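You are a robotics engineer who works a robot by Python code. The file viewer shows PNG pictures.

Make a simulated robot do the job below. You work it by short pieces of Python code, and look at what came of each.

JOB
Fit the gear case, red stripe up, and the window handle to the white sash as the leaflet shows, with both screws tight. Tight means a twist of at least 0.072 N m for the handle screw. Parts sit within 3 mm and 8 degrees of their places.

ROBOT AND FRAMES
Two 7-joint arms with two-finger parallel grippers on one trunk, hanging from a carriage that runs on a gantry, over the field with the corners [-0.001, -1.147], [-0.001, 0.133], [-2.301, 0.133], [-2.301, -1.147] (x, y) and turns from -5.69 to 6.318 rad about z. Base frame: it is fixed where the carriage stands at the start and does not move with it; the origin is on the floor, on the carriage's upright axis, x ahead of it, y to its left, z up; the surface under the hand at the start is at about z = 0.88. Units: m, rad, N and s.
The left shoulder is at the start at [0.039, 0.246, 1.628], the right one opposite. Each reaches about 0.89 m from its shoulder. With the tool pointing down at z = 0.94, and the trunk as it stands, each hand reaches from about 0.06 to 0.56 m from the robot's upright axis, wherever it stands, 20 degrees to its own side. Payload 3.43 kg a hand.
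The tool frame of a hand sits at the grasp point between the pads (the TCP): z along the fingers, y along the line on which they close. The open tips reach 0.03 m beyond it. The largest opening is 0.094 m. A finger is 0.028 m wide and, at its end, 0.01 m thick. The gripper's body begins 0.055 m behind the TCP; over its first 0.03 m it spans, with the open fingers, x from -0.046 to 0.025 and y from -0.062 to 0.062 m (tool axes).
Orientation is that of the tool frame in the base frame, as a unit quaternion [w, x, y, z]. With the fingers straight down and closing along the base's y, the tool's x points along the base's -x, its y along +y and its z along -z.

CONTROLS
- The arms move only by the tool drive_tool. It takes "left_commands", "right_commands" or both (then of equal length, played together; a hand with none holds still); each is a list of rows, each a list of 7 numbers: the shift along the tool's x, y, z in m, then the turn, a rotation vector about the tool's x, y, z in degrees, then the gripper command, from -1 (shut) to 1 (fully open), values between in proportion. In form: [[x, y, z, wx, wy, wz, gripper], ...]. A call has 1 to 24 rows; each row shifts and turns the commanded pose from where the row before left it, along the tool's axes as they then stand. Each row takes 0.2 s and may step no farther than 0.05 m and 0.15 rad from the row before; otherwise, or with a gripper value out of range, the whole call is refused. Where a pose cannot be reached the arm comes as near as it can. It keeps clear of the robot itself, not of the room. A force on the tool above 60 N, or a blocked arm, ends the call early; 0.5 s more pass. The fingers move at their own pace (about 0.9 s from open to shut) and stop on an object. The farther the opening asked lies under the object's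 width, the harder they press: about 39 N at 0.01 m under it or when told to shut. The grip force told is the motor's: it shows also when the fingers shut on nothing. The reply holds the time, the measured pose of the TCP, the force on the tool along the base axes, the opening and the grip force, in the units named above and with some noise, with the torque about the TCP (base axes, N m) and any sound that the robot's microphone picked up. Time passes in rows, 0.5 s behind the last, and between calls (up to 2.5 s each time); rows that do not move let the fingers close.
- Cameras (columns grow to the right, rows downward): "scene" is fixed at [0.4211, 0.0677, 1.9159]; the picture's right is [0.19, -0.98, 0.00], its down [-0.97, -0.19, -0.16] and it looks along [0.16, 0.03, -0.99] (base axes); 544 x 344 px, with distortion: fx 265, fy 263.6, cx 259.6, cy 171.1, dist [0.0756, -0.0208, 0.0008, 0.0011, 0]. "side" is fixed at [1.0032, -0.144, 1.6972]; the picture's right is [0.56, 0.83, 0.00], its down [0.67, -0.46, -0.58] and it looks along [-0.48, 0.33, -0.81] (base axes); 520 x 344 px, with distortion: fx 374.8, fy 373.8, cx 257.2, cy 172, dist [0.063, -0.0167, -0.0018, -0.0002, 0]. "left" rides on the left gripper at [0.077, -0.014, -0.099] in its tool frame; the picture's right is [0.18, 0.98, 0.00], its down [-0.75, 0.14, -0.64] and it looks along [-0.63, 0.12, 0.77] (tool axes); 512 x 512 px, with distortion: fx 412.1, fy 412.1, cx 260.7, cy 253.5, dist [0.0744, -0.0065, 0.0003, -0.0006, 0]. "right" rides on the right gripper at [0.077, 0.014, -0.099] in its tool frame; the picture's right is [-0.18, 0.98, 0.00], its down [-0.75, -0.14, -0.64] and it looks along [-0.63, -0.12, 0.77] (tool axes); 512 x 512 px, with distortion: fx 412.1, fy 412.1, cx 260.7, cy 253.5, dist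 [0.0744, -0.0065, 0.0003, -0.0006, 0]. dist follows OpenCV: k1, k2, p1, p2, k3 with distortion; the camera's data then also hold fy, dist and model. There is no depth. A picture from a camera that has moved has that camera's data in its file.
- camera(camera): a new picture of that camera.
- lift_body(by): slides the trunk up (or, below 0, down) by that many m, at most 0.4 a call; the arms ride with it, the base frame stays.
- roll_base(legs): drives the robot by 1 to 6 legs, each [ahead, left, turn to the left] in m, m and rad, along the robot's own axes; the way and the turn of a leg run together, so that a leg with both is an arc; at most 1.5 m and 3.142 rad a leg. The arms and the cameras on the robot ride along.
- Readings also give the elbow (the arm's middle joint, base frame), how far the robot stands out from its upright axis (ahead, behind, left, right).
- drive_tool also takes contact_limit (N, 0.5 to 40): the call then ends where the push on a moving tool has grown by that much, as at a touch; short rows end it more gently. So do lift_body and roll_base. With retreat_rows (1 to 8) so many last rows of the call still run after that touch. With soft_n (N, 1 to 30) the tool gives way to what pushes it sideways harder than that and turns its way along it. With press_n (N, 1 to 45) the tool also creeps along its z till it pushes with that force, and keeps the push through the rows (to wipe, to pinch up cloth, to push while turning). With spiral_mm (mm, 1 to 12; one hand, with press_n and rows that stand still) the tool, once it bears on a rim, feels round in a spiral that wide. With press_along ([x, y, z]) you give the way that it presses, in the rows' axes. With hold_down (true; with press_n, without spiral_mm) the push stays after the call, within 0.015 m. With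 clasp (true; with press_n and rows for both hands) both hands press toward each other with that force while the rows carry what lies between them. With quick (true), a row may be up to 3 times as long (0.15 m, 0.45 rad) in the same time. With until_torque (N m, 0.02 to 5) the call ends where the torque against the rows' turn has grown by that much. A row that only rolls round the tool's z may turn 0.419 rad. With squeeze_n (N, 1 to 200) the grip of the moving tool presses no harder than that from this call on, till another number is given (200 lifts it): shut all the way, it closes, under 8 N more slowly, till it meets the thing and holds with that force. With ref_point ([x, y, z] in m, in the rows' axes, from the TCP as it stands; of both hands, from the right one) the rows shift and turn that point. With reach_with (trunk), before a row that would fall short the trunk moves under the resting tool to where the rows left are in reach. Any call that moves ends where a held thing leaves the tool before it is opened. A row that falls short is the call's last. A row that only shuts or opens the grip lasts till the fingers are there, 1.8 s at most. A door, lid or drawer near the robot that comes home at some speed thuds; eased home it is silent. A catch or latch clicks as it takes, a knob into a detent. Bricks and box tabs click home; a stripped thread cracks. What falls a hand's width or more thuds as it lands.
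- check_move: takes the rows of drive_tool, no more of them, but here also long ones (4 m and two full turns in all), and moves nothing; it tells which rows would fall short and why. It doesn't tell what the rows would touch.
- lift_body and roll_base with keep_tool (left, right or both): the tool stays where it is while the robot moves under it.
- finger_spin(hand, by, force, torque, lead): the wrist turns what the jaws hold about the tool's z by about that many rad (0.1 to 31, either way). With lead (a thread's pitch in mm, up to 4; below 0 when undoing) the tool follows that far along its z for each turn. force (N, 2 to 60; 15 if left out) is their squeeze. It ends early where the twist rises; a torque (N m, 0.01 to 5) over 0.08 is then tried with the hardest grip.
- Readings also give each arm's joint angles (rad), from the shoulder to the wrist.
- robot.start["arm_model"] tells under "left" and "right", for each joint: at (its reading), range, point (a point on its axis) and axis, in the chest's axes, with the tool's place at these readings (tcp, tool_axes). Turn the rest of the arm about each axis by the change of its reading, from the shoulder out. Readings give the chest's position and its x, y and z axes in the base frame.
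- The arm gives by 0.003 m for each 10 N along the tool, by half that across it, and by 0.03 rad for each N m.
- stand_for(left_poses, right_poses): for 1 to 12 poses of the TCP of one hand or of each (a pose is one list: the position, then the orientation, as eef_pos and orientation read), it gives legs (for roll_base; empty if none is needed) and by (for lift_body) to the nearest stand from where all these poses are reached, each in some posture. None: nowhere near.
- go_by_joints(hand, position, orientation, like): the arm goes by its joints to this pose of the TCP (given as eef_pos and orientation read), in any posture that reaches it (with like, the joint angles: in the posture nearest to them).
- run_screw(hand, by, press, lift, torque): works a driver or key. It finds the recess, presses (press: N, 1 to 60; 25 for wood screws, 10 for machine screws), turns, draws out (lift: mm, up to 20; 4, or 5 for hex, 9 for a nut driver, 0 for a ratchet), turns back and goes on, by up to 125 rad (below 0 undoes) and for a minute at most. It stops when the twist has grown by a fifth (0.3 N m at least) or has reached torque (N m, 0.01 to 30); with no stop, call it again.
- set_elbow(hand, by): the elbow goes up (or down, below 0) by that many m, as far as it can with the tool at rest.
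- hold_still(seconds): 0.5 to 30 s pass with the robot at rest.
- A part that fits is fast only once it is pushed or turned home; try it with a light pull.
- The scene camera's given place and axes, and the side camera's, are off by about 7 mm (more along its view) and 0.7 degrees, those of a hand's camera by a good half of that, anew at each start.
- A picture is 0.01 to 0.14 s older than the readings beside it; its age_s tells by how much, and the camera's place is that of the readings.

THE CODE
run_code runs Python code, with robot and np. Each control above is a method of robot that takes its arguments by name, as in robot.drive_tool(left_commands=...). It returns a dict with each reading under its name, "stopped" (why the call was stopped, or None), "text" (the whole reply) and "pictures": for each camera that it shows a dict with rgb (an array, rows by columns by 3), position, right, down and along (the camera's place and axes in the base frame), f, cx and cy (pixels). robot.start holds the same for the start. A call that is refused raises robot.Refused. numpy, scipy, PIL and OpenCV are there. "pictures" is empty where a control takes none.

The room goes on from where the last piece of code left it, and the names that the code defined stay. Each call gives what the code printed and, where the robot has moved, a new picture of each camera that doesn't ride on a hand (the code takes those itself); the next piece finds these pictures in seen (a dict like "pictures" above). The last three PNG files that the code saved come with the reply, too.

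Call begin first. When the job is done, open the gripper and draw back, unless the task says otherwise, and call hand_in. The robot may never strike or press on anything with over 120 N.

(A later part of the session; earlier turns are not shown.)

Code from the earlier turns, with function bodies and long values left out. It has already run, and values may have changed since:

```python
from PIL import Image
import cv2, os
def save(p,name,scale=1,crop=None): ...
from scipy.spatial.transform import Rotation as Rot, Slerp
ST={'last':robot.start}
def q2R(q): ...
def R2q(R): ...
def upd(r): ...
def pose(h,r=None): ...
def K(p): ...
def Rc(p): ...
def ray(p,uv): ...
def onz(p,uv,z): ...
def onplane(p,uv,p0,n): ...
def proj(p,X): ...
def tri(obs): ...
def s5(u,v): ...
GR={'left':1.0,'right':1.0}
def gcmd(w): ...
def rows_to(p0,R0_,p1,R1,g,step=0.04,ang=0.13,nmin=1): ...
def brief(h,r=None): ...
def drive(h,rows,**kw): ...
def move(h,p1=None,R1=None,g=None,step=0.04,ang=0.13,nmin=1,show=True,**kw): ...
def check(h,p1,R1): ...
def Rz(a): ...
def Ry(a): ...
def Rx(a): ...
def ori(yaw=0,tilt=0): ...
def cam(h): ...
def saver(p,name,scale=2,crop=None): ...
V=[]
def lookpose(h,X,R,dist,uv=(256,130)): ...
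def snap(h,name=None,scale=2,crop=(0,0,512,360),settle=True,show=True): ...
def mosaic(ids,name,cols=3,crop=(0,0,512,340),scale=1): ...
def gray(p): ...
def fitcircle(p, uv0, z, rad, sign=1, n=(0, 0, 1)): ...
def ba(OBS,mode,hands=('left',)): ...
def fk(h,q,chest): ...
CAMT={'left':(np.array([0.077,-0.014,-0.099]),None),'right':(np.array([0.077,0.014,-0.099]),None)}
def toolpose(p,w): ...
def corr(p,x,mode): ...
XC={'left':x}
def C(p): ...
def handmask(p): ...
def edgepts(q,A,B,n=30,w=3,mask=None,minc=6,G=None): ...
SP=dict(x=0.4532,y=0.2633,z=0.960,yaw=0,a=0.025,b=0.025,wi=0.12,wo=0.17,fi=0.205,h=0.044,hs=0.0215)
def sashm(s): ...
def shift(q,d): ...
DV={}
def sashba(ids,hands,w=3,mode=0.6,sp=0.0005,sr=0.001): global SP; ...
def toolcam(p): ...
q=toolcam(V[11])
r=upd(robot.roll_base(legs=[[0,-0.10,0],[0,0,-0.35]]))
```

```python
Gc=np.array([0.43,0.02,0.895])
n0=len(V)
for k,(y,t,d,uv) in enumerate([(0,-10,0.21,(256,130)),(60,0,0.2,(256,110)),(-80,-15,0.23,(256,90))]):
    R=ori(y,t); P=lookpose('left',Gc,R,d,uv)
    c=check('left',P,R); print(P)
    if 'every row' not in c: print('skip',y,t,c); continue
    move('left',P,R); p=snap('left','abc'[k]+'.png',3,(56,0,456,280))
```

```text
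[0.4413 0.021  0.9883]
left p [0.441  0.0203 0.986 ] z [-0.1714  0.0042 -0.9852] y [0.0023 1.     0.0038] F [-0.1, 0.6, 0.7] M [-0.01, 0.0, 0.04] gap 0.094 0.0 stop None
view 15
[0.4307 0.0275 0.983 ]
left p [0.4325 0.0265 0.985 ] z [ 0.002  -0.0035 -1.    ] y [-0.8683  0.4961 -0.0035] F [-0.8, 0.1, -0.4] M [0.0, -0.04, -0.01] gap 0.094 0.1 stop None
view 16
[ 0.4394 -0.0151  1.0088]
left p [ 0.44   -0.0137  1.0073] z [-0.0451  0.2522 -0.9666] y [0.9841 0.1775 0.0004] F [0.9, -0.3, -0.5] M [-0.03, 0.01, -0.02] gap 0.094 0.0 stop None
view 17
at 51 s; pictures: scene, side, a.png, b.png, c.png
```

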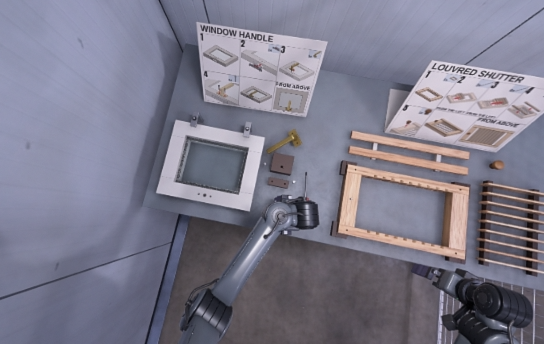

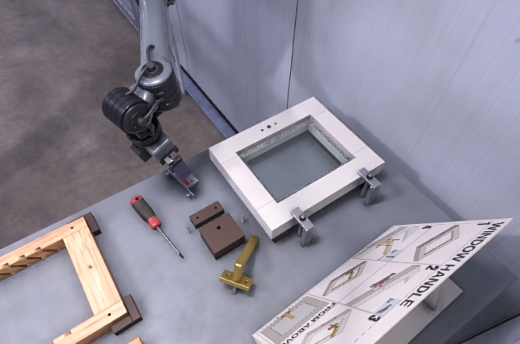

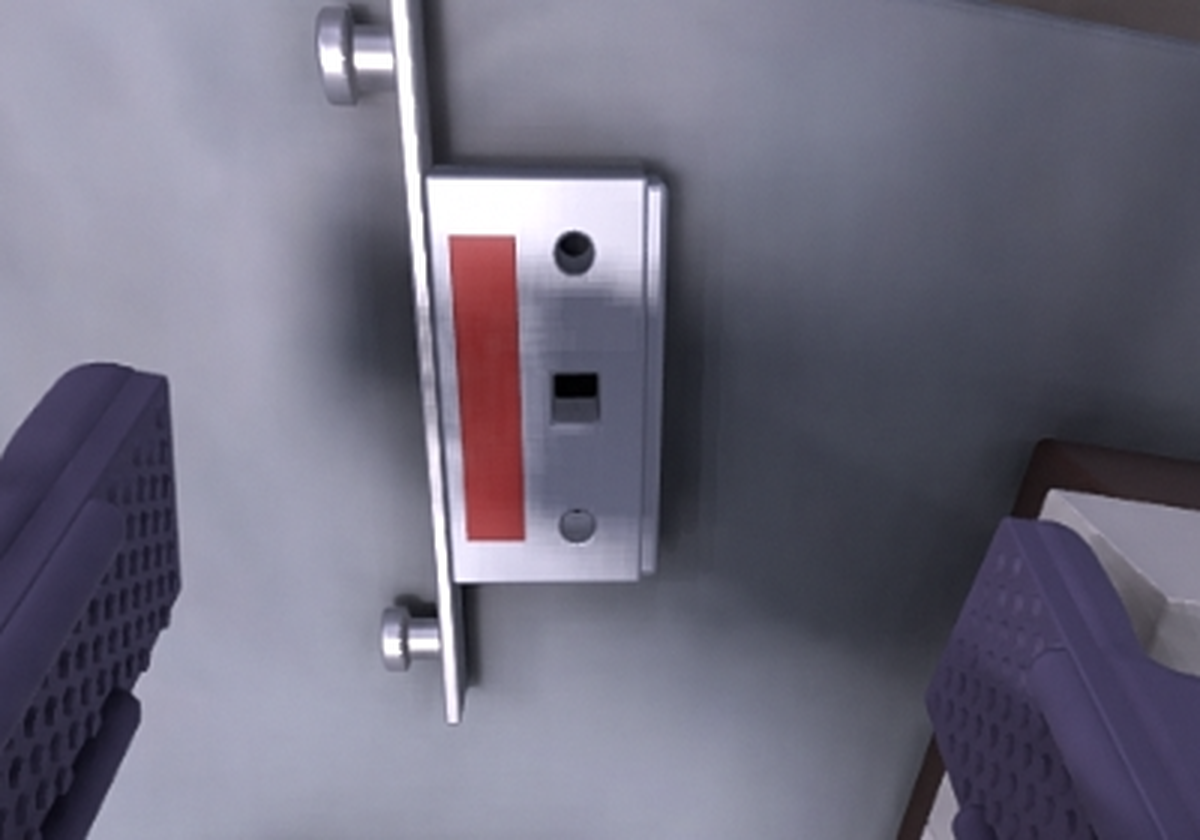

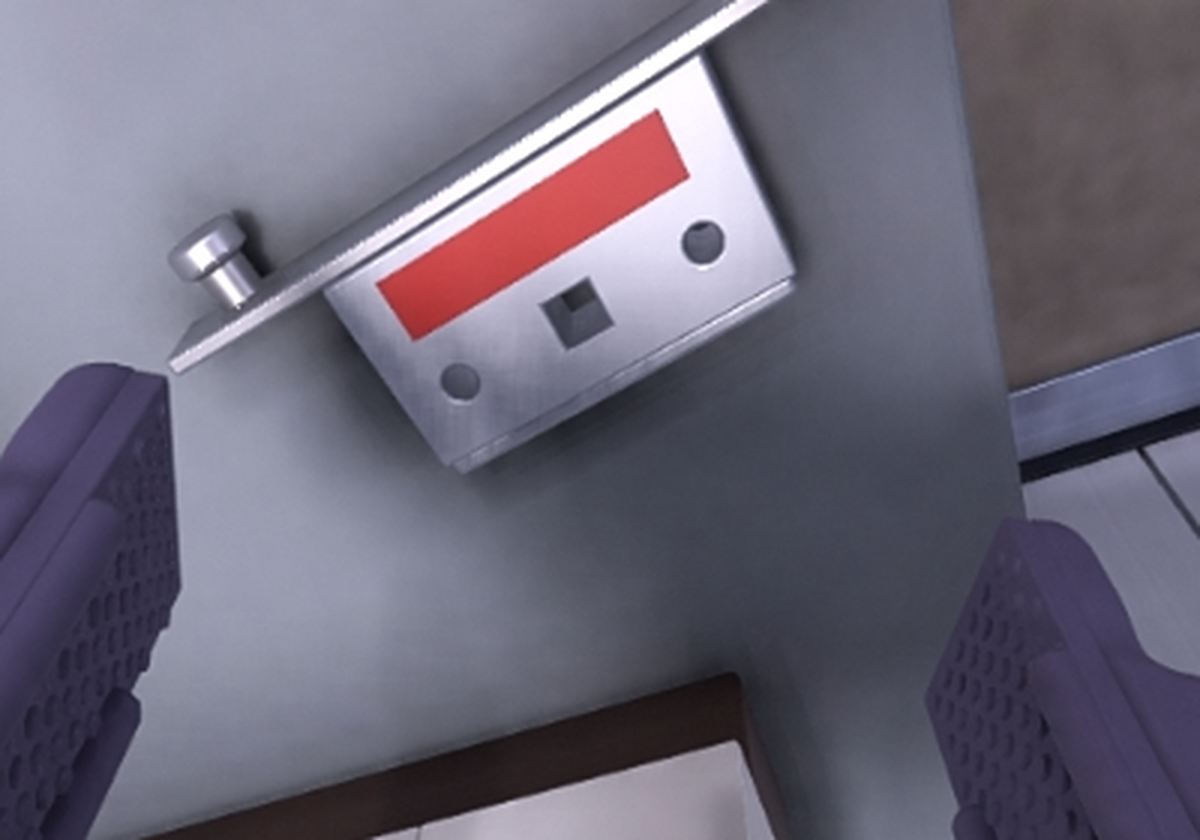

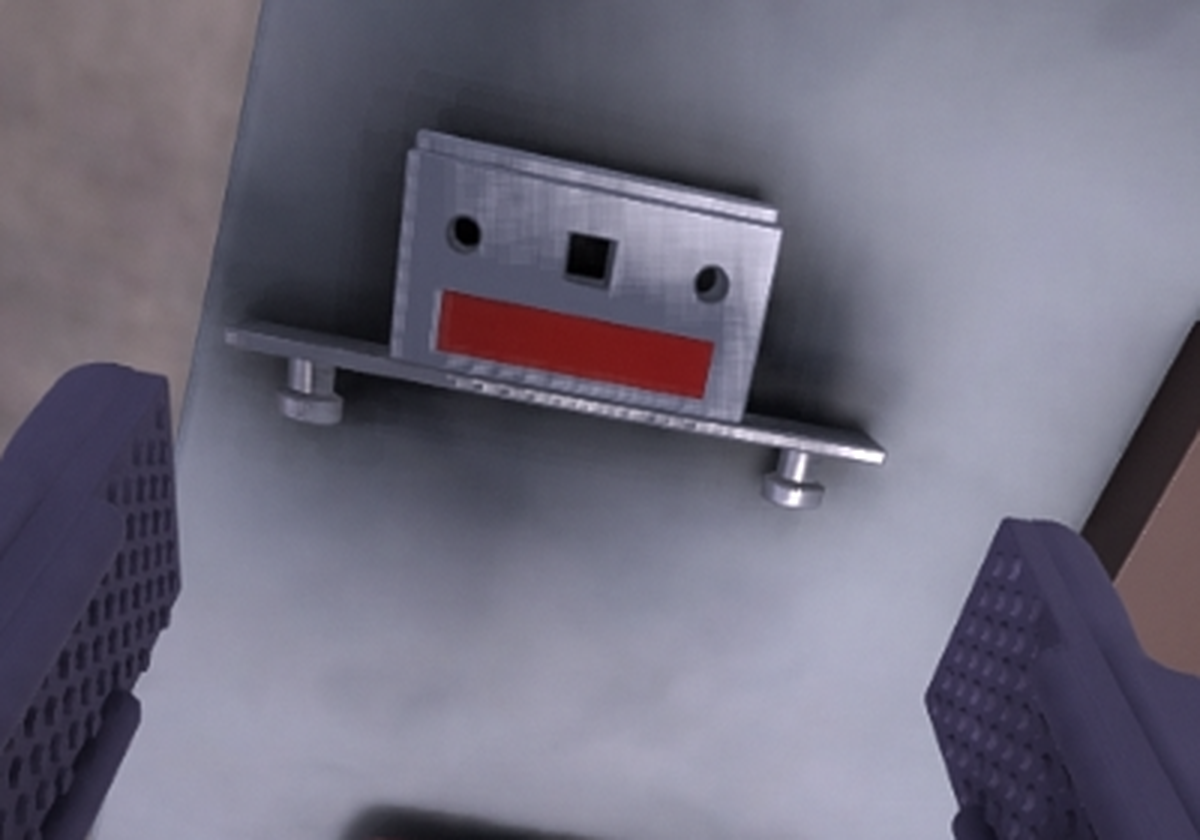

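```python
def c3(u,v,x0=56,y0=0,s=3): return np.array([x0+(u+.5)/s-.5,y0+(v+.5)/s-.5])
F={ # near = low x end, far = high x end
 'stripe_near_plate':{15:(449,236),16:(658,108),17:(444,290)},
 'stripe_near_nose':{15:(515,236),16:(689,176),17:None},
 'stripe_far_plate':{15:(467,541),16:(376,284)},
 'stripe_far_nose':{15:(525,541),16:(414,342),17:(714,343)},
 'hole_near':{15:(574,253),16:(703,243),17:(464,234)},
 'hole_far':{15:(577,526),16:(460,382),17:(711,284)},
 'sq':{15:(576,398),16:(576,314),17:(590,260)},
 'body_near_nose':{15:(644,177),16:(794,273),17:(409,151)},
 'body_far_nose':{15:(639,581),16:(450,466),17:(781,229)},
 'body_far_plate':{15:(456,581),16:(325,292),17:(742,421)},
 'body_near_plate':{15:(428,177),16:(701,54),17:(390,356)},
 'plate_far_top':{15:(453,722),16:(173,368),17:(884,458)},
 'pin_far':{15:(395,638),16:(205,245),17:(793,493)},
 'pin_near':{15:(335,55),17:(309,407)},
 'nose_near':{15:(665,186),16:(794,286),17:(420,132)},
 'nose_far':{15:(655,572),16:(462,472),17:(777,211)},
}
F['stripe_near_plate'][17]=(438,350); F['stripe_near_nose'][17]=(444,290); F['stripe_far_plate'][17]=(703,398)
GP={}
for n,o in F.items():
    X,e=tri([(C(i),c3(*uv)) for i,uv in o.items()]); GP[n]=X; print(n,X*1e3,np.round(np.array(e)*1e3,2))
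ax=GP['hole_far']-GP['hole_near']; print(np.linalg.norm(ax),np.degrees(np.arctan2(ax[1],ax[0])))
ax=GP['plate_far_top']-onz(C(17),c3(226,338),GP['plate_far_top'][2]); print(np.linalg.norm(ax),np.degrees(np.arctan2(ax[1],ax[0])))
a=ax/np.linalg.norm(ax); n=np.cross([0,0,1],a)
for k,X in GP.items(): d=X-GP['sq']; print(k,np.array([d@n,d@a,d[2]])*1e3)
```

```text
stripe_near_plate [411.6226  -2.3903 897.7426] [0.17 0.13 0.18]
stripe_near_nose [409.956    7.2211 897.4836] [0.21 0.29 0.31]
stripe_far_plate [458.4002   5.8001 897.8216] [0.15 0.3  0.43]
stripe_far_nose [456.5685  15.2807 898.6065] [0.22 0.38 0.39]
hole_near [410.6636  16.492  897.423 ] [0.09 0.28 0.36]
hole_far [452.7153  23.7259 897.6942] [0.2  0.45 0.54]
sq [431.8834  20.1309 896.8379] [0.21 0.37 0.46]
body_near_nose [398.9321  25.0016 897.7189] [0.09 0.47 0.39]
body_far_nose [460.1461  35.7333 899.0356] [0.37 0.23 0.32]
body_far_plate [466.5517   4.5904 896.7738] [0.16 0.19 0.17]
body_near_plate [404.2809  -6.2881 897.3798] [0.31 0.21 0.33]
plate_far_top [493.9904   7.2313 897.5154] [0.15 0.34 0.35]
pin_far [482.8009  -5.4161 889.1455] [0.22 0.24 0.2 ]
pin_near [392.2876 -20.9751 890.8211] [0.01 0.01]
nose_near [399.5716  28.2935 894.351 ] [0.37 0.3  0.41]
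nose_far [458.8823  38.1712 897.335 ] [0.51 0.5  0.52]
0.042670283093065475 9.7606938400721
0.11847305794411978 9.93515541588987
stripe_near_plate [-18.6878 -23.8426   0.9047]
stripe_near_nose [ -8.933  -23.826    0.6457]
stripe_far_plate [-18.6909  23.6466   0.9836]
stripe_far_nose [-9.0365 23.4781  1.7686]
hole_near [  0.0768 -21.5295   0.5851]
hole_far [-0.0531 21.1398  0.8563]
sq [0. 0. 0.]
body_near_nose [ 10.4829 -31.6168   0.8809]
body_far_nose [10.4922 30.5309  2.1977]
body_far_plate [-21.2889  31.4672  -0.0641]
body_near_plate [-21.2605 -31.7467   0.5418]
plate_far_top [-23.4217  58.95     0.6775]
pin_far [-33.9488  45.7462  -7.6924]
pin_near [-33.6579 -46.0942  -6.0168]
nose_near [ 13.6151 -30.4189  -2.4869]
nose_far [13.1115 29.7066  0.497 ]
at 51 s; pictures: none, as the robot has not moved
```

```python
def est(h,p=None):
    if p is None:
        p=dict(robot.camera(camera=h)['pictures'][h]); p['hand']=h; p['tp'],p['tR']=pose(h)
    return toolpose(p,0.6)
def go(h,p1=None,R1=None,g=None,step=0.04,ang=0.13,nmin=1,show=True,frm=None,**kw):
    p0,R0_=est(h) if frm is None else frm
    if g is not None: GR[h]=g
    p1=p0 if p1 is None else np.array(p1,float); R1=R0_ if R1 is None else R1
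    rows=rows_to(p0,R0_,p1,R1,GR[h],step,ang,nmin)
    for i in range(0,len(rows),24):
        r=drive(h,rows[i:i+24],**kw)
        extra(r)
        if r['stopped']: break
    if show:
        brief(h); e,eR=est(h); print('   err mm',(e-p1)*1e3,'deg',np.degrees(Rot.from_matrix(eR@R1.T).as_rotvec()))
    return r
def extra(r):
    known=('time_s','left_','right_','trunk travel','robot x','stands out','chest ','left joints allow','right joints allow')
    for ln in r['text'].split('\n'):
        if not ln.startswith(known): print('   >>',ln)
def rel(h,dp=(0,0,0),drot=(0,0,0),g=None,step=0.04,ang=0.13,nmin=1,show=True,pad=0,**kw):
    p0,R0_=est(h)
    if g is not None: GR[h]=g
    R1=Rot.from_rotvec(np.radians(drot)).as_matrix()@R0_
    rows=rows_to(p0,R0_,p0+np.array(dp,float),R1,GR[h],step,ang,nmin)+[[0,0,0,0,0,0,GR[h]]]*pad
    r=drive(h,rows,**kw); extra(r)
    if show: brief(h)
    return r
def grip(h,w,**kw):
    GR[h]=gcmd(w); r=drive(h,[[0,0,0,0,0,0,GR[h]]],**kw); extra(r); brief(h); return r
gyaw=9.9; ga=Rz(gyaw)[:,0]; gn=Rz(gyaw)[:,1]; g0=np.array([0.4318,0.0201,0])
Pg=g0+ga*0.0485-gn*0.0287
go('left',[Pg[0],Pg[1],1.0],ori(gyaw,0),g=gcmd(0.032))
go('left',[Pg[0],Pg[1],0.942],ori(gyaw,0),step=0.02)
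p=snap('left','a.png')
for n in('hole_near','hole_far'):
    uv,rr=fitcircle(C(p),proj(C(p),GP[n]),0.8977,0.003) if proj(C(p),GP[n])[1]>15 else (None,None)
    if uv is not None: print(n,onz(C(p),uv,0.8977),GP[n],rr)
print(ST['last']['text'])
```

```text
left p [ 0.4856 -0.0001  1.0009] z [ 0.0013  0.0081 -1.    ] y [-0.1734  0.9848  0.0078] F [-0.1, 0.7, -0.1] M [0.0, -0.01, -0.02] gap 0.0315 0.1 stop None
   err mm [-0.8733 -0.4509  0.0818] deg [0.5071 0.0266 0.0991]
left p [ 0.4855 -0.0005  0.9433] z [ 0.002   0.0002 -1.    ] y [-0.1753  0.9845 -0.0002] F [0.4, 0.5, 0.7] M [0.03, 0.02, 0.02] gap 0.0315 0.0 stop None
   err mm [ 0.8363 -0.2346  0.7161] deg [ 0.0152 -0.1008  0.1525]
view 18
hole_far [0.4523 0.0237 0.8977] [0.4527 0.0237 0.8977] 0.003099589975731847
time_s: 55.4
left_eef_pos: [0.4852, -0.0003, 0.9434]
left_orientation: [0.002, -0.088, 0.996, 0.0]
left_wrist_force: [-0.7, 0.3, -0.6]
left_mean force: [-0.21, 0.55, 0.15]
left_moment: [-0.01, 0.02, -0.02]
left_finger_gap: 0.0315
left_finger_force: 0.0
left_joint angles: [0.024, 0.044, 0.023, 1.306, -0.173, -1.323, 0.67]
left_elbow: [0.1604, 0.1162, 1.2517]
right_eef_pos: [0.3474, -0.4636, 1.117]
right_orientation: [0.001, 0.175, 0.985, 0.001]
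right_wrist_force: [0.8, -0.8, -0.6]
right_mean force: [-0.33, -0.19, -0.3]
right_moment: [-0.03, -0.01, 0.01]
right_finger_gap: 0.0942
right_finger_force: 0.1
right_joint angles: [0.073, -0.066, 0.042, 1.74, -0.278, -1.817, 0.232]
right_elbow: [0.013, -0.3453, 1.2527]
trunk travel left (down, up): [-0.741, 0.04]
robot x, y, heading: [-0.0014, -0.1011, -0.351]
stands out: [0.498, 0.094, 0.316, 0.307]
chest position: [-0.0013, -0.1008, 1.5873]
chest axes: [[0.9387, -0.3447, 0.0], [0.3447, 0.9387, 0.0], [0.0, 0.0, 1.0]]
at 55 s; pictures: scene, side, a.png
```

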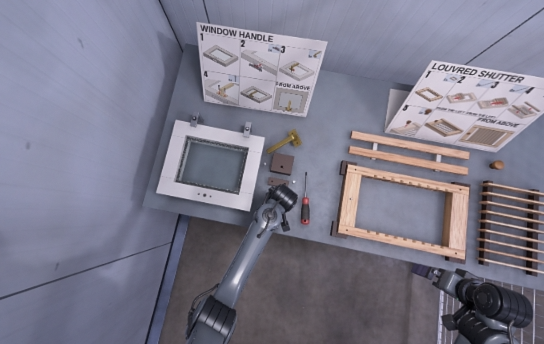

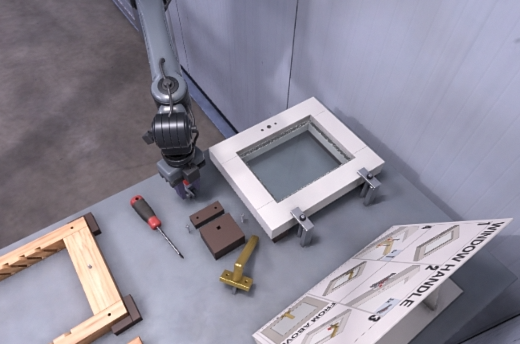

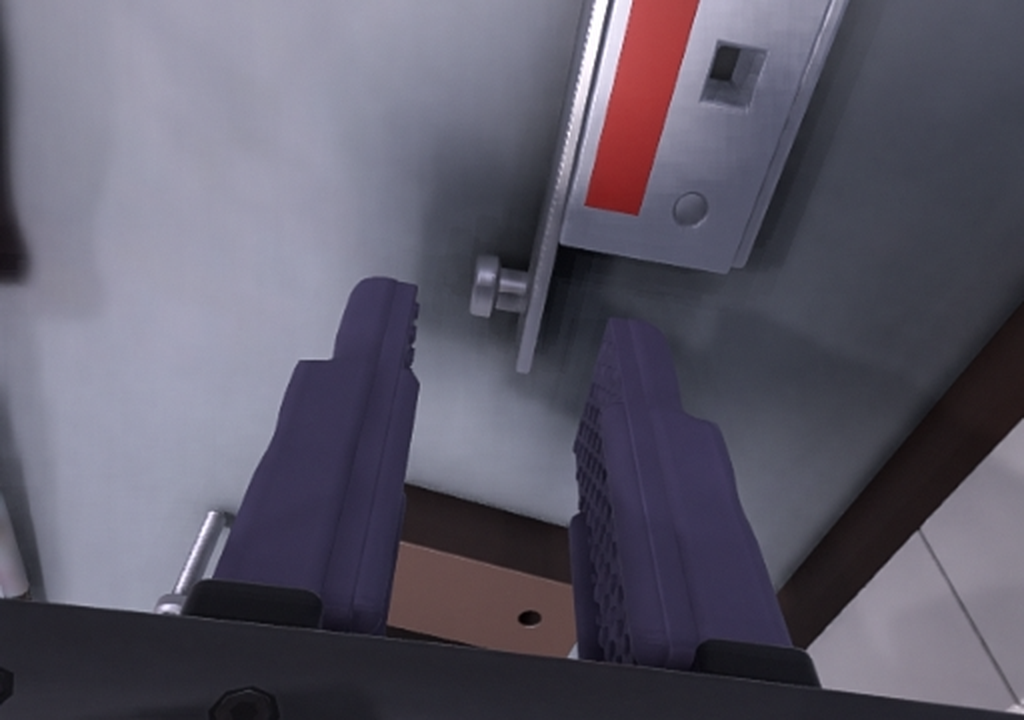

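```python
q=toolcam(V[18]); q0=toolcam(V[11])
def c2(u,v): return np.array([(u+.5)/2-.5,(v+.5)/2-.5])
# finger corner from two openings
for a,b,s in [((222,251),(416,285),-1),((783,347),(610,319),1),((730,465),(573,447),1)]:
    q2=dict(q); q2['position']=q['position']+np.array([0,s*(0.094-0.0315)/2,0])
    print(tri([(q0,c2(*a)),(q2,c2(*b))]))
for uv in [(680,400),(682,415),(718,425),(738,500),(788,645),(660,335)]: print(uv,onplane(q,c2(*uv),[0.012,0,0],[1,0,0])*1e3)
rel('left',[0,0,-0.02],step=0.01,contact_limit=4)
rel('left',[0,0,-0.016],step=0.002,contact_limit=3)
print(est('left')[0])
snap('left','a.png')
```

```text
(array([ 0.0133, -0.0479,  0.0285]), [5.4159729579874854e-05, 5.4159729579897135e-05])
(array([0.0138, 0.048 , 0.0272]), [1.3061955329915304e-05, 1.3061955329899963e-05])
(array([-0.0123,  0.0475,  0.0258]), [0.0004803038356372901, 0.0004803038356372891])
(680, 400) [12.     26.7459  7.3693]
(682, 415) [12.     26.3945  3.1088]
(718, 425) [12.     31.8706  1.8302]
(738, 500) [ 12.      31.1898 -16.1105]
(788, 645) [ 12.      31.5112 -41.3369]
(660, 335) [12.     26.322  27.9592]
left p [ 0.4853 -0.0009  0.924 ] z [ 0.004   0.0004 -1.    ] y [-0.1753  0.9845 -0.0004] F [-0.4, 0.4, 0.0] M [-0.01, -0.01, 0.01] gap 0.0315 0.0 stop None
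   >> stopped in row 9 (left hand): the force on the tool changed by as much as was asked; the commanded pose now lies on the row's line, as far along as the tool got
left p [ 0.4854 -0.0003  0.9104] z [ 0.004   0.0004 -1.    ] y [-0.1753  0.9845 -0.0004] F [-0.3, -0.6, -1.0] M [0.0, 0.02, 0.05] gap 0.0315 0.0 stop stopped in row 9 (left hand): the force on the tool changed by as much as was asked; the commanded pose now lies on the row's line, as far along as the tool got
[0.4858 0.0002 0.91  ]
view 19
at 59 s; pictures: scene, side, a.png
```

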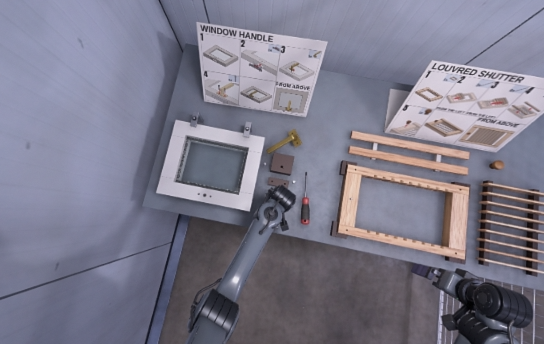

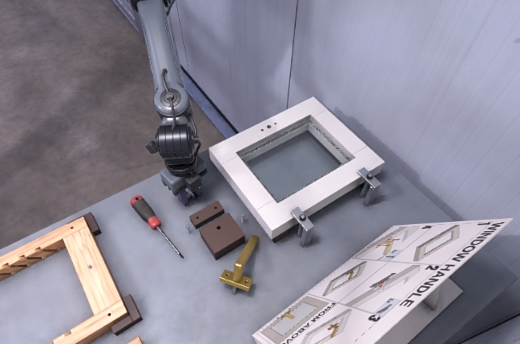

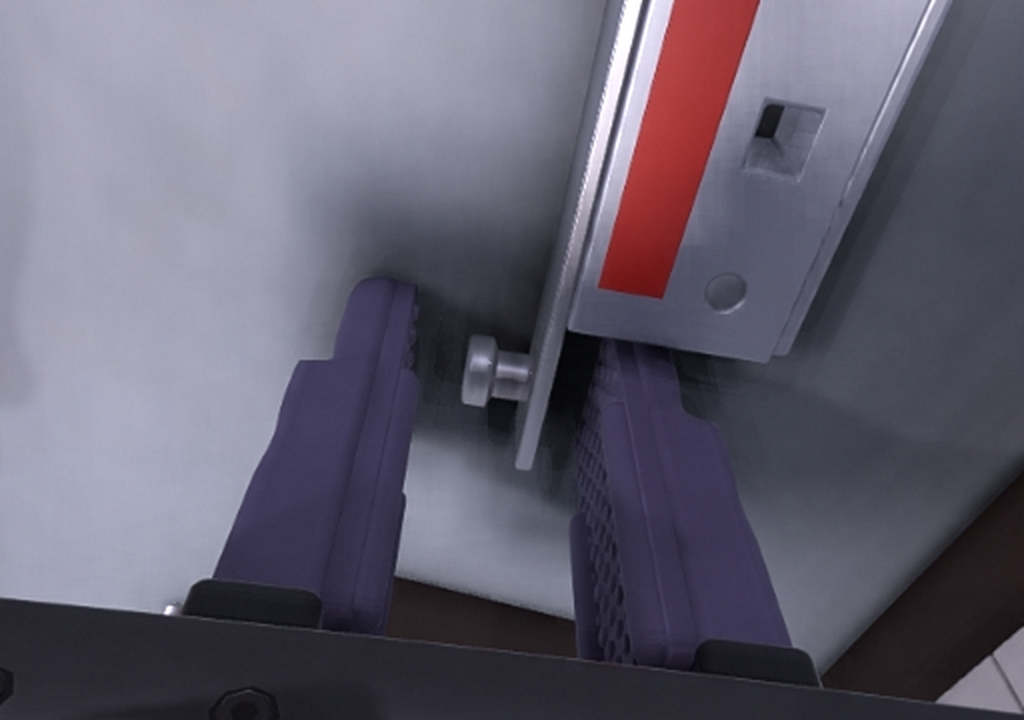

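```python
rel('left',[0,0,0.0012])
grip('left',0,squeeze_n=7)
grip('left',0,squeeze_n=200)
snap('left','a.png')
rel('left',[0,0,0.02],step=0.005,pad=3)
snap('left','b.png'); print(ST['last']['left_mean force'],ST['last']['left_moment'])
```

```text
left p [0.4846 0.0006 0.9102] z [ 0.004   0.0004 -1.    ] y [-0.1753  0.9845 -0.0004] F [-0.2, -0.5, 0.8] M [-0.03, -0.01, 0.03] gap 0.0315 0.1 stop None
left p [0.4846 0.0003 0.9111] z [ 0.0045 -0.0056 -1.    ] y [-0.1714  0.9852 -0.0063] F [0.7, 0.1, 0.4] M [0.02, 0.03, -0.03] gap 0.0137 5.1 stop None
left p [0.4846 0.0002 0.9111] z [ 0.0045 -0.0056 -1.    ] y [-0.1714  0.9852 -0.0063] F [-0.4, 1.2, 0.9] M [0.01, 0.13, -0.03] gap 0.0135 39.3 stop None
view 20
left p [ 0.4861 -0.0002  0.9319] z [ 0.0065 -0.0055 -1.    ] y [-0.1714  0.9852 -0.0065] F [0.3, -0.1, -1.6] M [-0.02, -0.04, 0.01] gap 0.0135 38.5 stop None
view 21
[0.21, 0.03, -1.1] [-0.02, -0.08, 0.03]
at 65 s; pictures: scene, side, a.png, b.png
```

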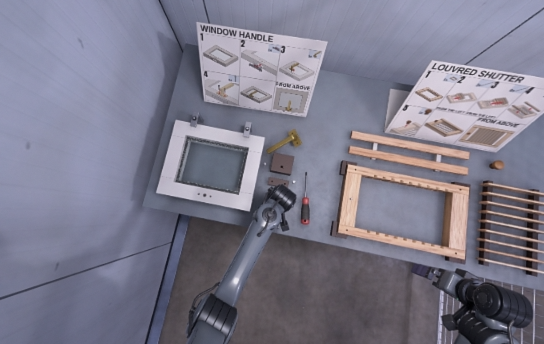

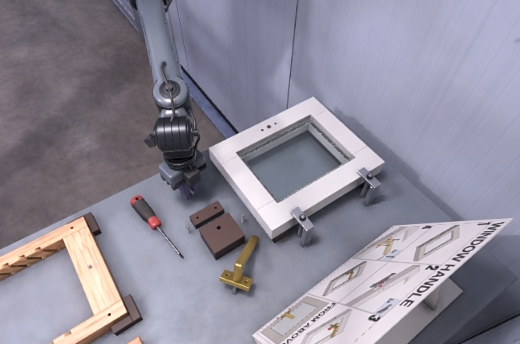

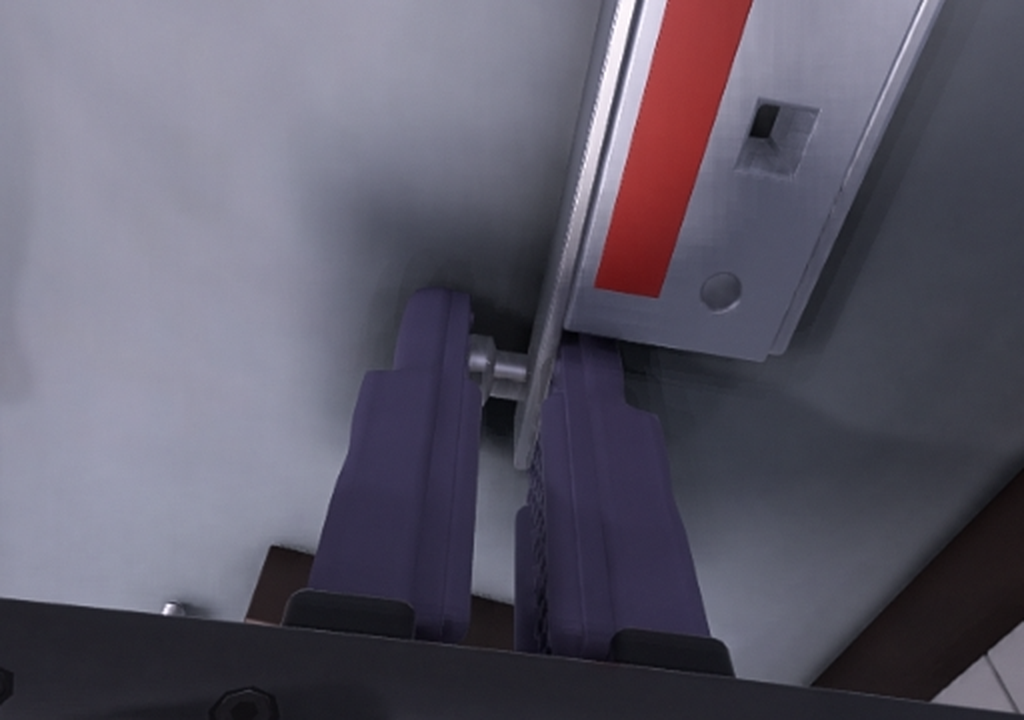

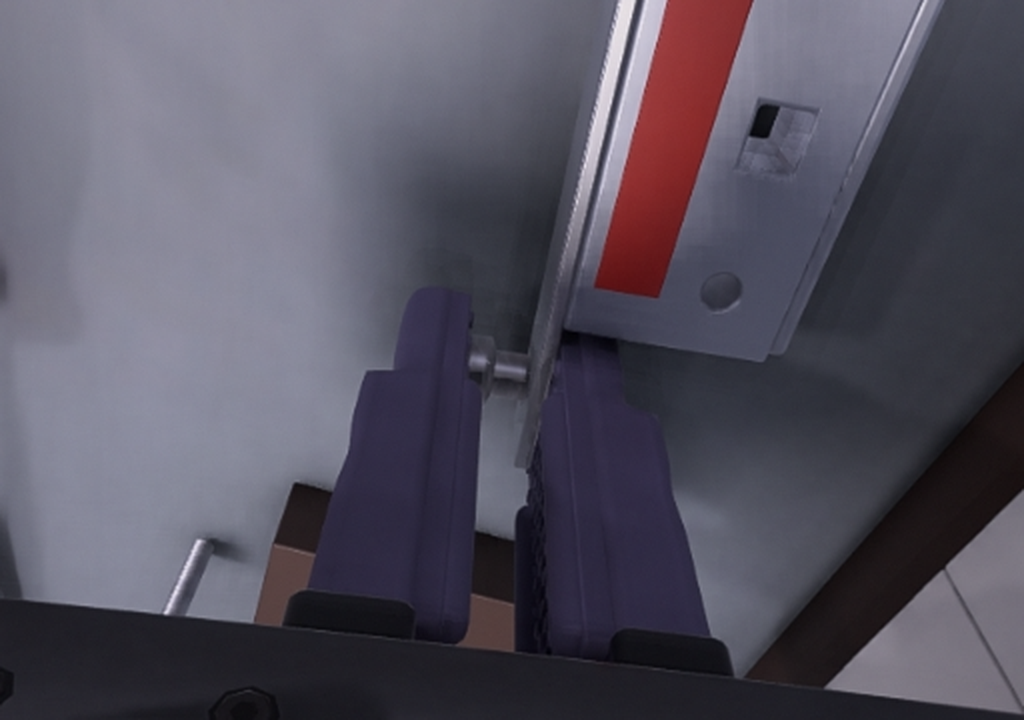

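```python
p=V[20]; tp,tR=toolpose(p,0.6); qq=C(p)
GT={}
for n,uv in dict(sq1=(755,98),sq2=(820,107),sq3=(795,180),sq4=(735,171),hole=(720,292),bp=(565,330),bn=(765,361),s1=(595,289),s2=(659,297),s1t=(667,0),s2t=(752,0)).items():
    X=onz(qq,c2(*uv),0.8976); GT[n]=tR.T@(X-tp); print(n,GT[n]*1e3)
print('sq',np.mean([GT['sq%d'%k] for k in(1,2,3,4)],0)*1e3)
rel('left',[0,0,0.09],step=0.02)
go('left',[0.42,0.06,1.03],ori(-45,0),step=0.025,ang=0.1)
go('left',[0.375,0.215,1.03],ori(-90,0),step=0.025,ang=0.1)
snap('left','a.png'); print(ST['last']['text'])
```

```text
sq1 [53.7062 23.822  12.4462]
sq2 [54.087  32.2912 12.3855]
sq3 [45.1488 32.8521 12.4054]
sq4 [44.8989 24.5264 12.4647]
hole [28.1143 28.5081 12.4813]
bp [17.9226  7.2489 12.6582]
bn [18.2628 39.4107 12.4307]
s1 [25.2869 10.1647 12.6181]
s2 [25.7603 19.8633 12.5485]
s1t [61.746   9.7292 12.5241]
s2t [63.4337 19.5451 12.4505]
sq [49.4602 28.3729 12.4254]
left p [0.4853 0.0015 1.0223] z [ 0.0045 -0.0056 -1.    ] y [-0.1734  0.9848 -0.0063] F [-0.3, 0.8, -1.6] M [-0.05, -0.07, -0.01] gap 0.0135 39.4 stop None
left p [0.4211 0.0584 1.0297] z [-0.0063  0.0005 -1.    ] y [ 0.7119  0.7023 -0.0042] F [-0.3, 0.6, -1.2] M [-0.04, -0.06, 0.02] gap 0.0135 38.7 stop None
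   err mm [ 0.3567 -0.3884 -0.8182] deg [ 0.1622  0.3959 -0.356 ]
left p [0.3765 0.2137 1.0307] z [-0.0014  0.0014 -1.    ] y [ 1.      0.0028 -0.0014] F [-0.2, -0.3, -1.8] M [-0.06, 0.01, 0.02] gap 0.0135 38.7 stop None
   err mm [0.4262 0.1891 0.0112] deg [0.0427 0.0932 0.1924]
view 22
time_s: 71.8
left_eef_pos: [0.3763, 0.2135, 1.0311]
left_orientation: [-0.001, 0.706, 0.709, 0.0]
left_wrist_force: [-0.1, 0.1, -1.6]
left_mean force: [0.1, -0.11, -1.23]
left_moment: [-0.06, 0.05, 0.0]
left_finger_gap: 0.0135
left_finger_force: 38.9
left_joint angles: [-0.112, -0.199, 0.997, 1.801, -1.248, -1.585, -0.976]
left_elbow: [0.0906, 0.0858, 1.2499]
right_eef_pos: [0.3473, -0.4637, 1.117]
right_orientation: [0.001, 0.175, 0.985, 0.001]
right_wrist_force: [0.5, 0.1, -0.1]
right_mean force: [0.1, -0.29, 0.34]
right_moment: [0.03, -0.02, 0.0]
right_finger_gap: 0.0942
right_finger_force: 0.1
right_joint angles: [0.073, -0.066, 0.042, 1.74, -0.278, -1.817, 0.232]
right_elbow: [0.013, -0.3453, 1.2527]
trunk travel left (down, up): [-0.74, 0.041]
robot x, y, heading: [-0.0014, -0.1011, -0.351]
stands out: [0.498, 0.094, 0.52, 0.307]
chest position: [-0.0013, -0.1008, 1.5873]
chest axes: [[0.9387, -0.3447, 0.0], [0.3447, 0.9387, -0.0001], [0.0001, 0.0001, 1.0]]
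at 72 s; pictures: scene, side, a.png
```

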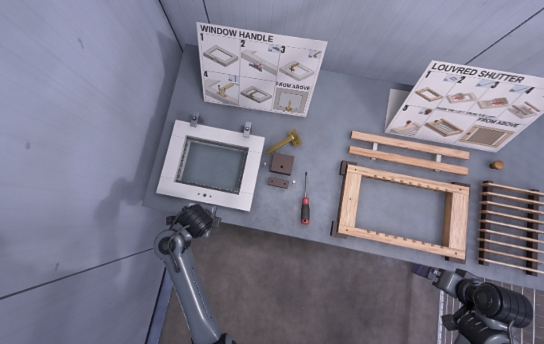

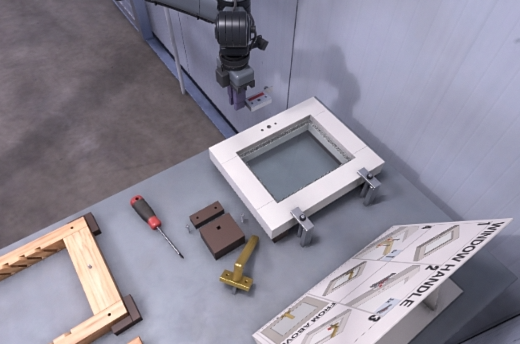

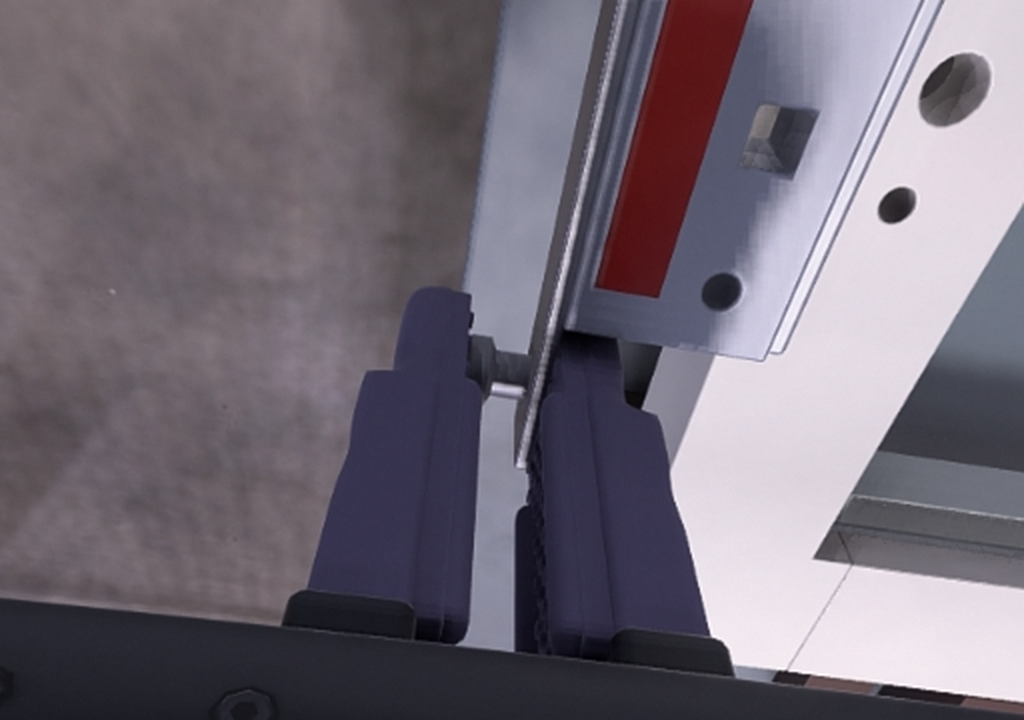

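```python
def holes(p,z=None,ks=(0,1,2),q=None):
    q=q or C(p); z=z or SP['z']; _,Hs=sashm(SP); out={}
    for k in ks:
        u=proj(q,Hs['h%d'%k])
        if not(12<u[0]<500 and 12<u[1]<300): continue
        uv,rr=fitcircle(q,u,z,0.006 if k==1 else 0.0036); X=onz(q,uv,z); out[k]=(uv,X,rr)
        print('h',k,uv,'d mm',(X-Hs['h%d'%k])*1e3,'r',round(rr*1e3,2))
    return out
o=holes(V[22])
print(np.linalg.norm(o[0][1]-o[1][1]))
GSQ=np.array([0.0495,0.0284,0.01245])
# gear frame in tool: x nose direction, y along plate (left), z up
gy=np.array([1,-0.0105,0.]); gy/=np.linalg.norm(gy); gz=np.array([0,0,-1.]); gx=np.cross(gy,gz); RG=np.array([gx,gy,gz]).T
print(RG)
RS=Rot.from_euler('z',SP['yaw']).as_matrix(); Rins=RS@RG.T
So=np.array([SP['x'],SP['y'],SP['z']])
for nm,uvs in dict(v0=(0,[(385,300),(608,338),(383,337),(608,371),(282,276),(706,344),(271,319),(709,386)]),v1=(1,[(368,305),(632,349),(366,360),(633,401),(244,276),(744,359)])).items():
    q=shift(C(uvs[0]),DV[uvs[0]])
    for k,uv in enumerate(uvs[1]):
        dd=0.003 if k<2 else 0
        print(nm,uv,RS.T@(onplane(q,c2(*uv),So+RS@np.array([-0.025+dd,0,0]),RS[:,0])-So)*1e3)
save(V[1],'a.png',5,(100,110,400,240))
Pins=So+RS@np.array([0,0,-0.015])-Rins@GSQ; print(Pins)
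print(check('left',Pins-[0.0485,0,0],Rins))
```

```text
h 0 [447.8571 102.4238] d mm [-0.2324  0.8592  0.    ] r 3.51
h 1 [476.6664  45.0183] d mm [-0.1796  0.8617  0.    ] r 6.08
0.021563523617642674
[[ 0.0105  0.9999  0.    ]
 [ 0.9999 -0.0105  0.    ]
 [ 0.      0.     -1.    ]]
v0 (385, 300) [-22.     -32.3876 -34.3396]
v0 (608, 338) [-22.      32.828  -33.4214]
v0 (383, 337) [-25.     -30.7462 -16.6601]
v0 (608, 371) [-25.      31.7031 -16.97  ]
v0 (282, 276) [-25.     -60.451  -33.6994]
v0 (706, 344) [-25.      61.6758 -33.9384]
v0 (271, 319) [-25.     -59.9849 -16.6956]
v0 (709, 386) [-25.      61.048  -17.0139]
v1 (368, 305) [-22.     -32.3516 -34.185 ]
v1 (632, 349) [-22.      32.7945 -34.0406]
v1 (366, 360) [-25.     -30.3004 -16.8022]
v1 (633, 401) [-25.      32.4497 -16.9756]
v1 (244, 276) [-25.     -60.3429 -34.0356]
v1 (744, 359) [-25.      60.6114 -34.0707]
[0.4246 0.214  0.9564]
every row is in reach
at 72 s; pictures: scene, side, a.png
```

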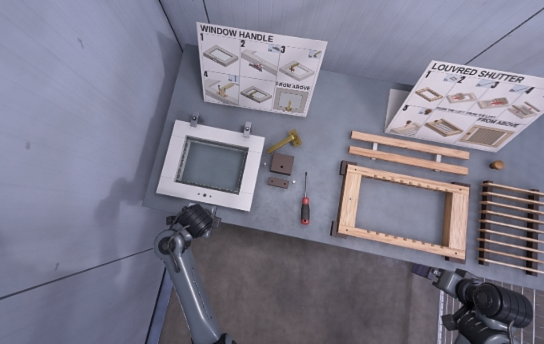

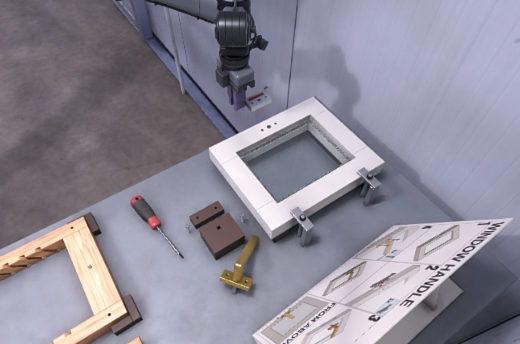

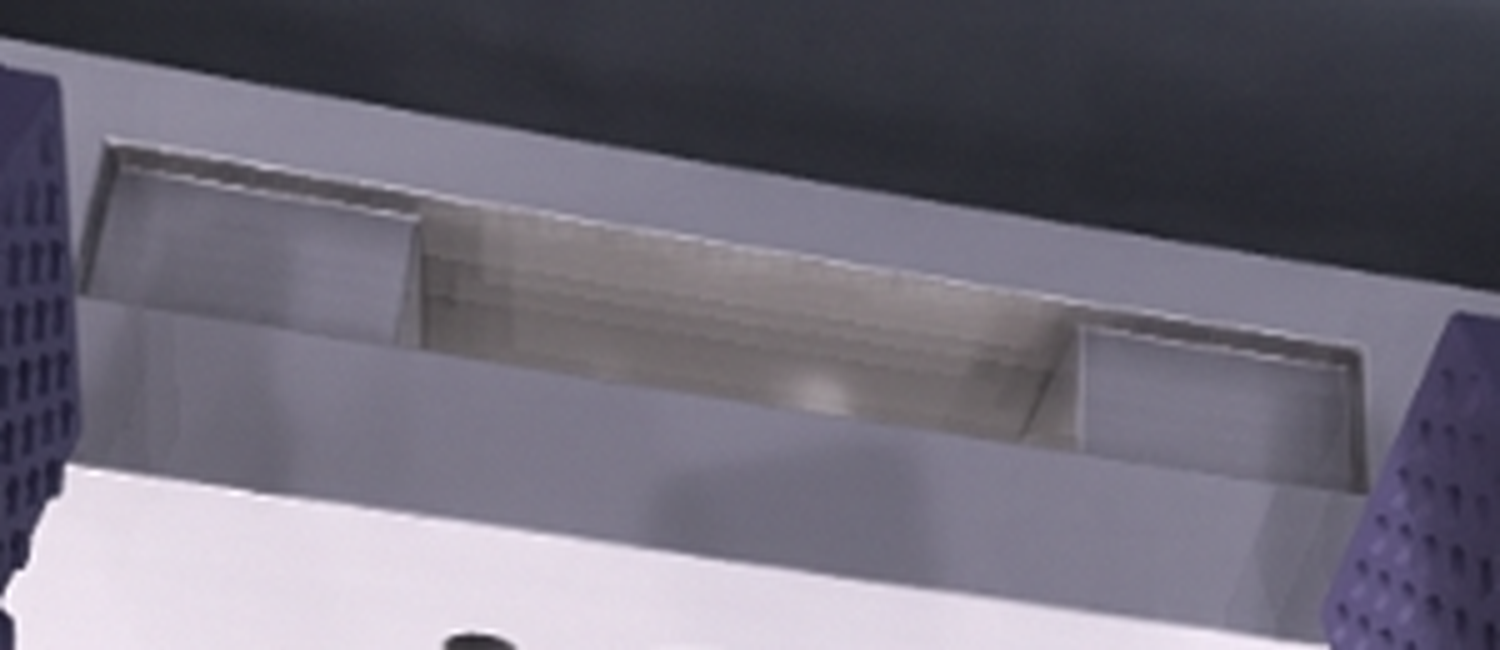

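```python
Pins=So+RS@np.array([0,0,-0.0175])-Rins@GSQ+np.array([-0.0001,0.0005,0])
Ppre=Pins-RS@np.array([0.0485,0,0])
go('left',Ppre+[0,0,0.03],Rins,step=0.015)
pa=snap('left'); holes(pa)
go('left',Ppre,Rins,step=0.01)
p=snap('left')
def overlay(p,segs,name,scale=2,crop=(0,0,512,360),q=None):
    q=q or C(p); im=np.array(Image.fromarray(p['rgb']).crop(crop).resize((int((crop[2]-crop[0])*scale),int((crop[3]-crop[1])*scale)),Image.LANCZOS))
    for A,B in segs:
        X=A+np.outer(np.linspace(0,1,40),B-A); Xc=(X-q['position'])@Rc(q); X=X[(Xc[:,2]>0.02)&(np.abs(Xc[:,0])<Xc[:,2])&(np.abs(Xc[:,1])<Xc[:,2])]
        if len(X)<2: continue
        for u in proj(q,X):
            u=(u-np.array(crop[:2])+.5)*scale-.5; cv2.circle(im,(int(round(u[0])),int(round(u[1]))),1,(0,255,0),-1)
    Image.fromarray(im).save(name)
T=lambda *v:So+RS@np.array(v)
def rect(pts): return [(pts[i],pts[(i+1)%len(pts)]) for i in range(len(pts))]
segs=list(sashm(SP)[0].values())+rect([T(-.025,-.0605,-.017),T(-.025,.0605,-.017),T(-.025,.0605,-.034),T(-.025,-.0605,-.034)])+[(T(-.022,-.0325,-.017),T(-.022,-.0325,-.034))]
overlay(p,segs,'a.png',3,(150,0,512,340))
save(p,'b.png',3,(150,0,512,340))
```

```text
left p [0.3771 0.2147 0.9841] z [ 0.0014 -0.0043 -1.    ] y [ 0.9999 -0.0113  0.0014] F [0.1, -0.4, -2.5] M [-0.08, 0.03, -0.01] gap 0.0135 38.9 stop None
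   err mm [ 0.2443  0.8824 -0.309 ] deg [-0.1694 -0.162  -0.2353]
view 23
h 0 [495.5816 149.9496] d mm [0.1334 1.2125 0.    ] r 3.51
left p [0.3783 0.2117 0.9546] z [ 0.      0.0028 -1.    ] y [ 1.     -0.0057 -0.    ] F [0.5, 0.4, -1.2] M [-0.06, 0.04, -0.02] gap 0.0135 38.8 stop None
   err mm [ 0.8094 -1.9022 -0.2084] deg [0.1249 0.0462 0.0946]
view 24
at 75 s; pictures: scene, side, a.png, b.png
```

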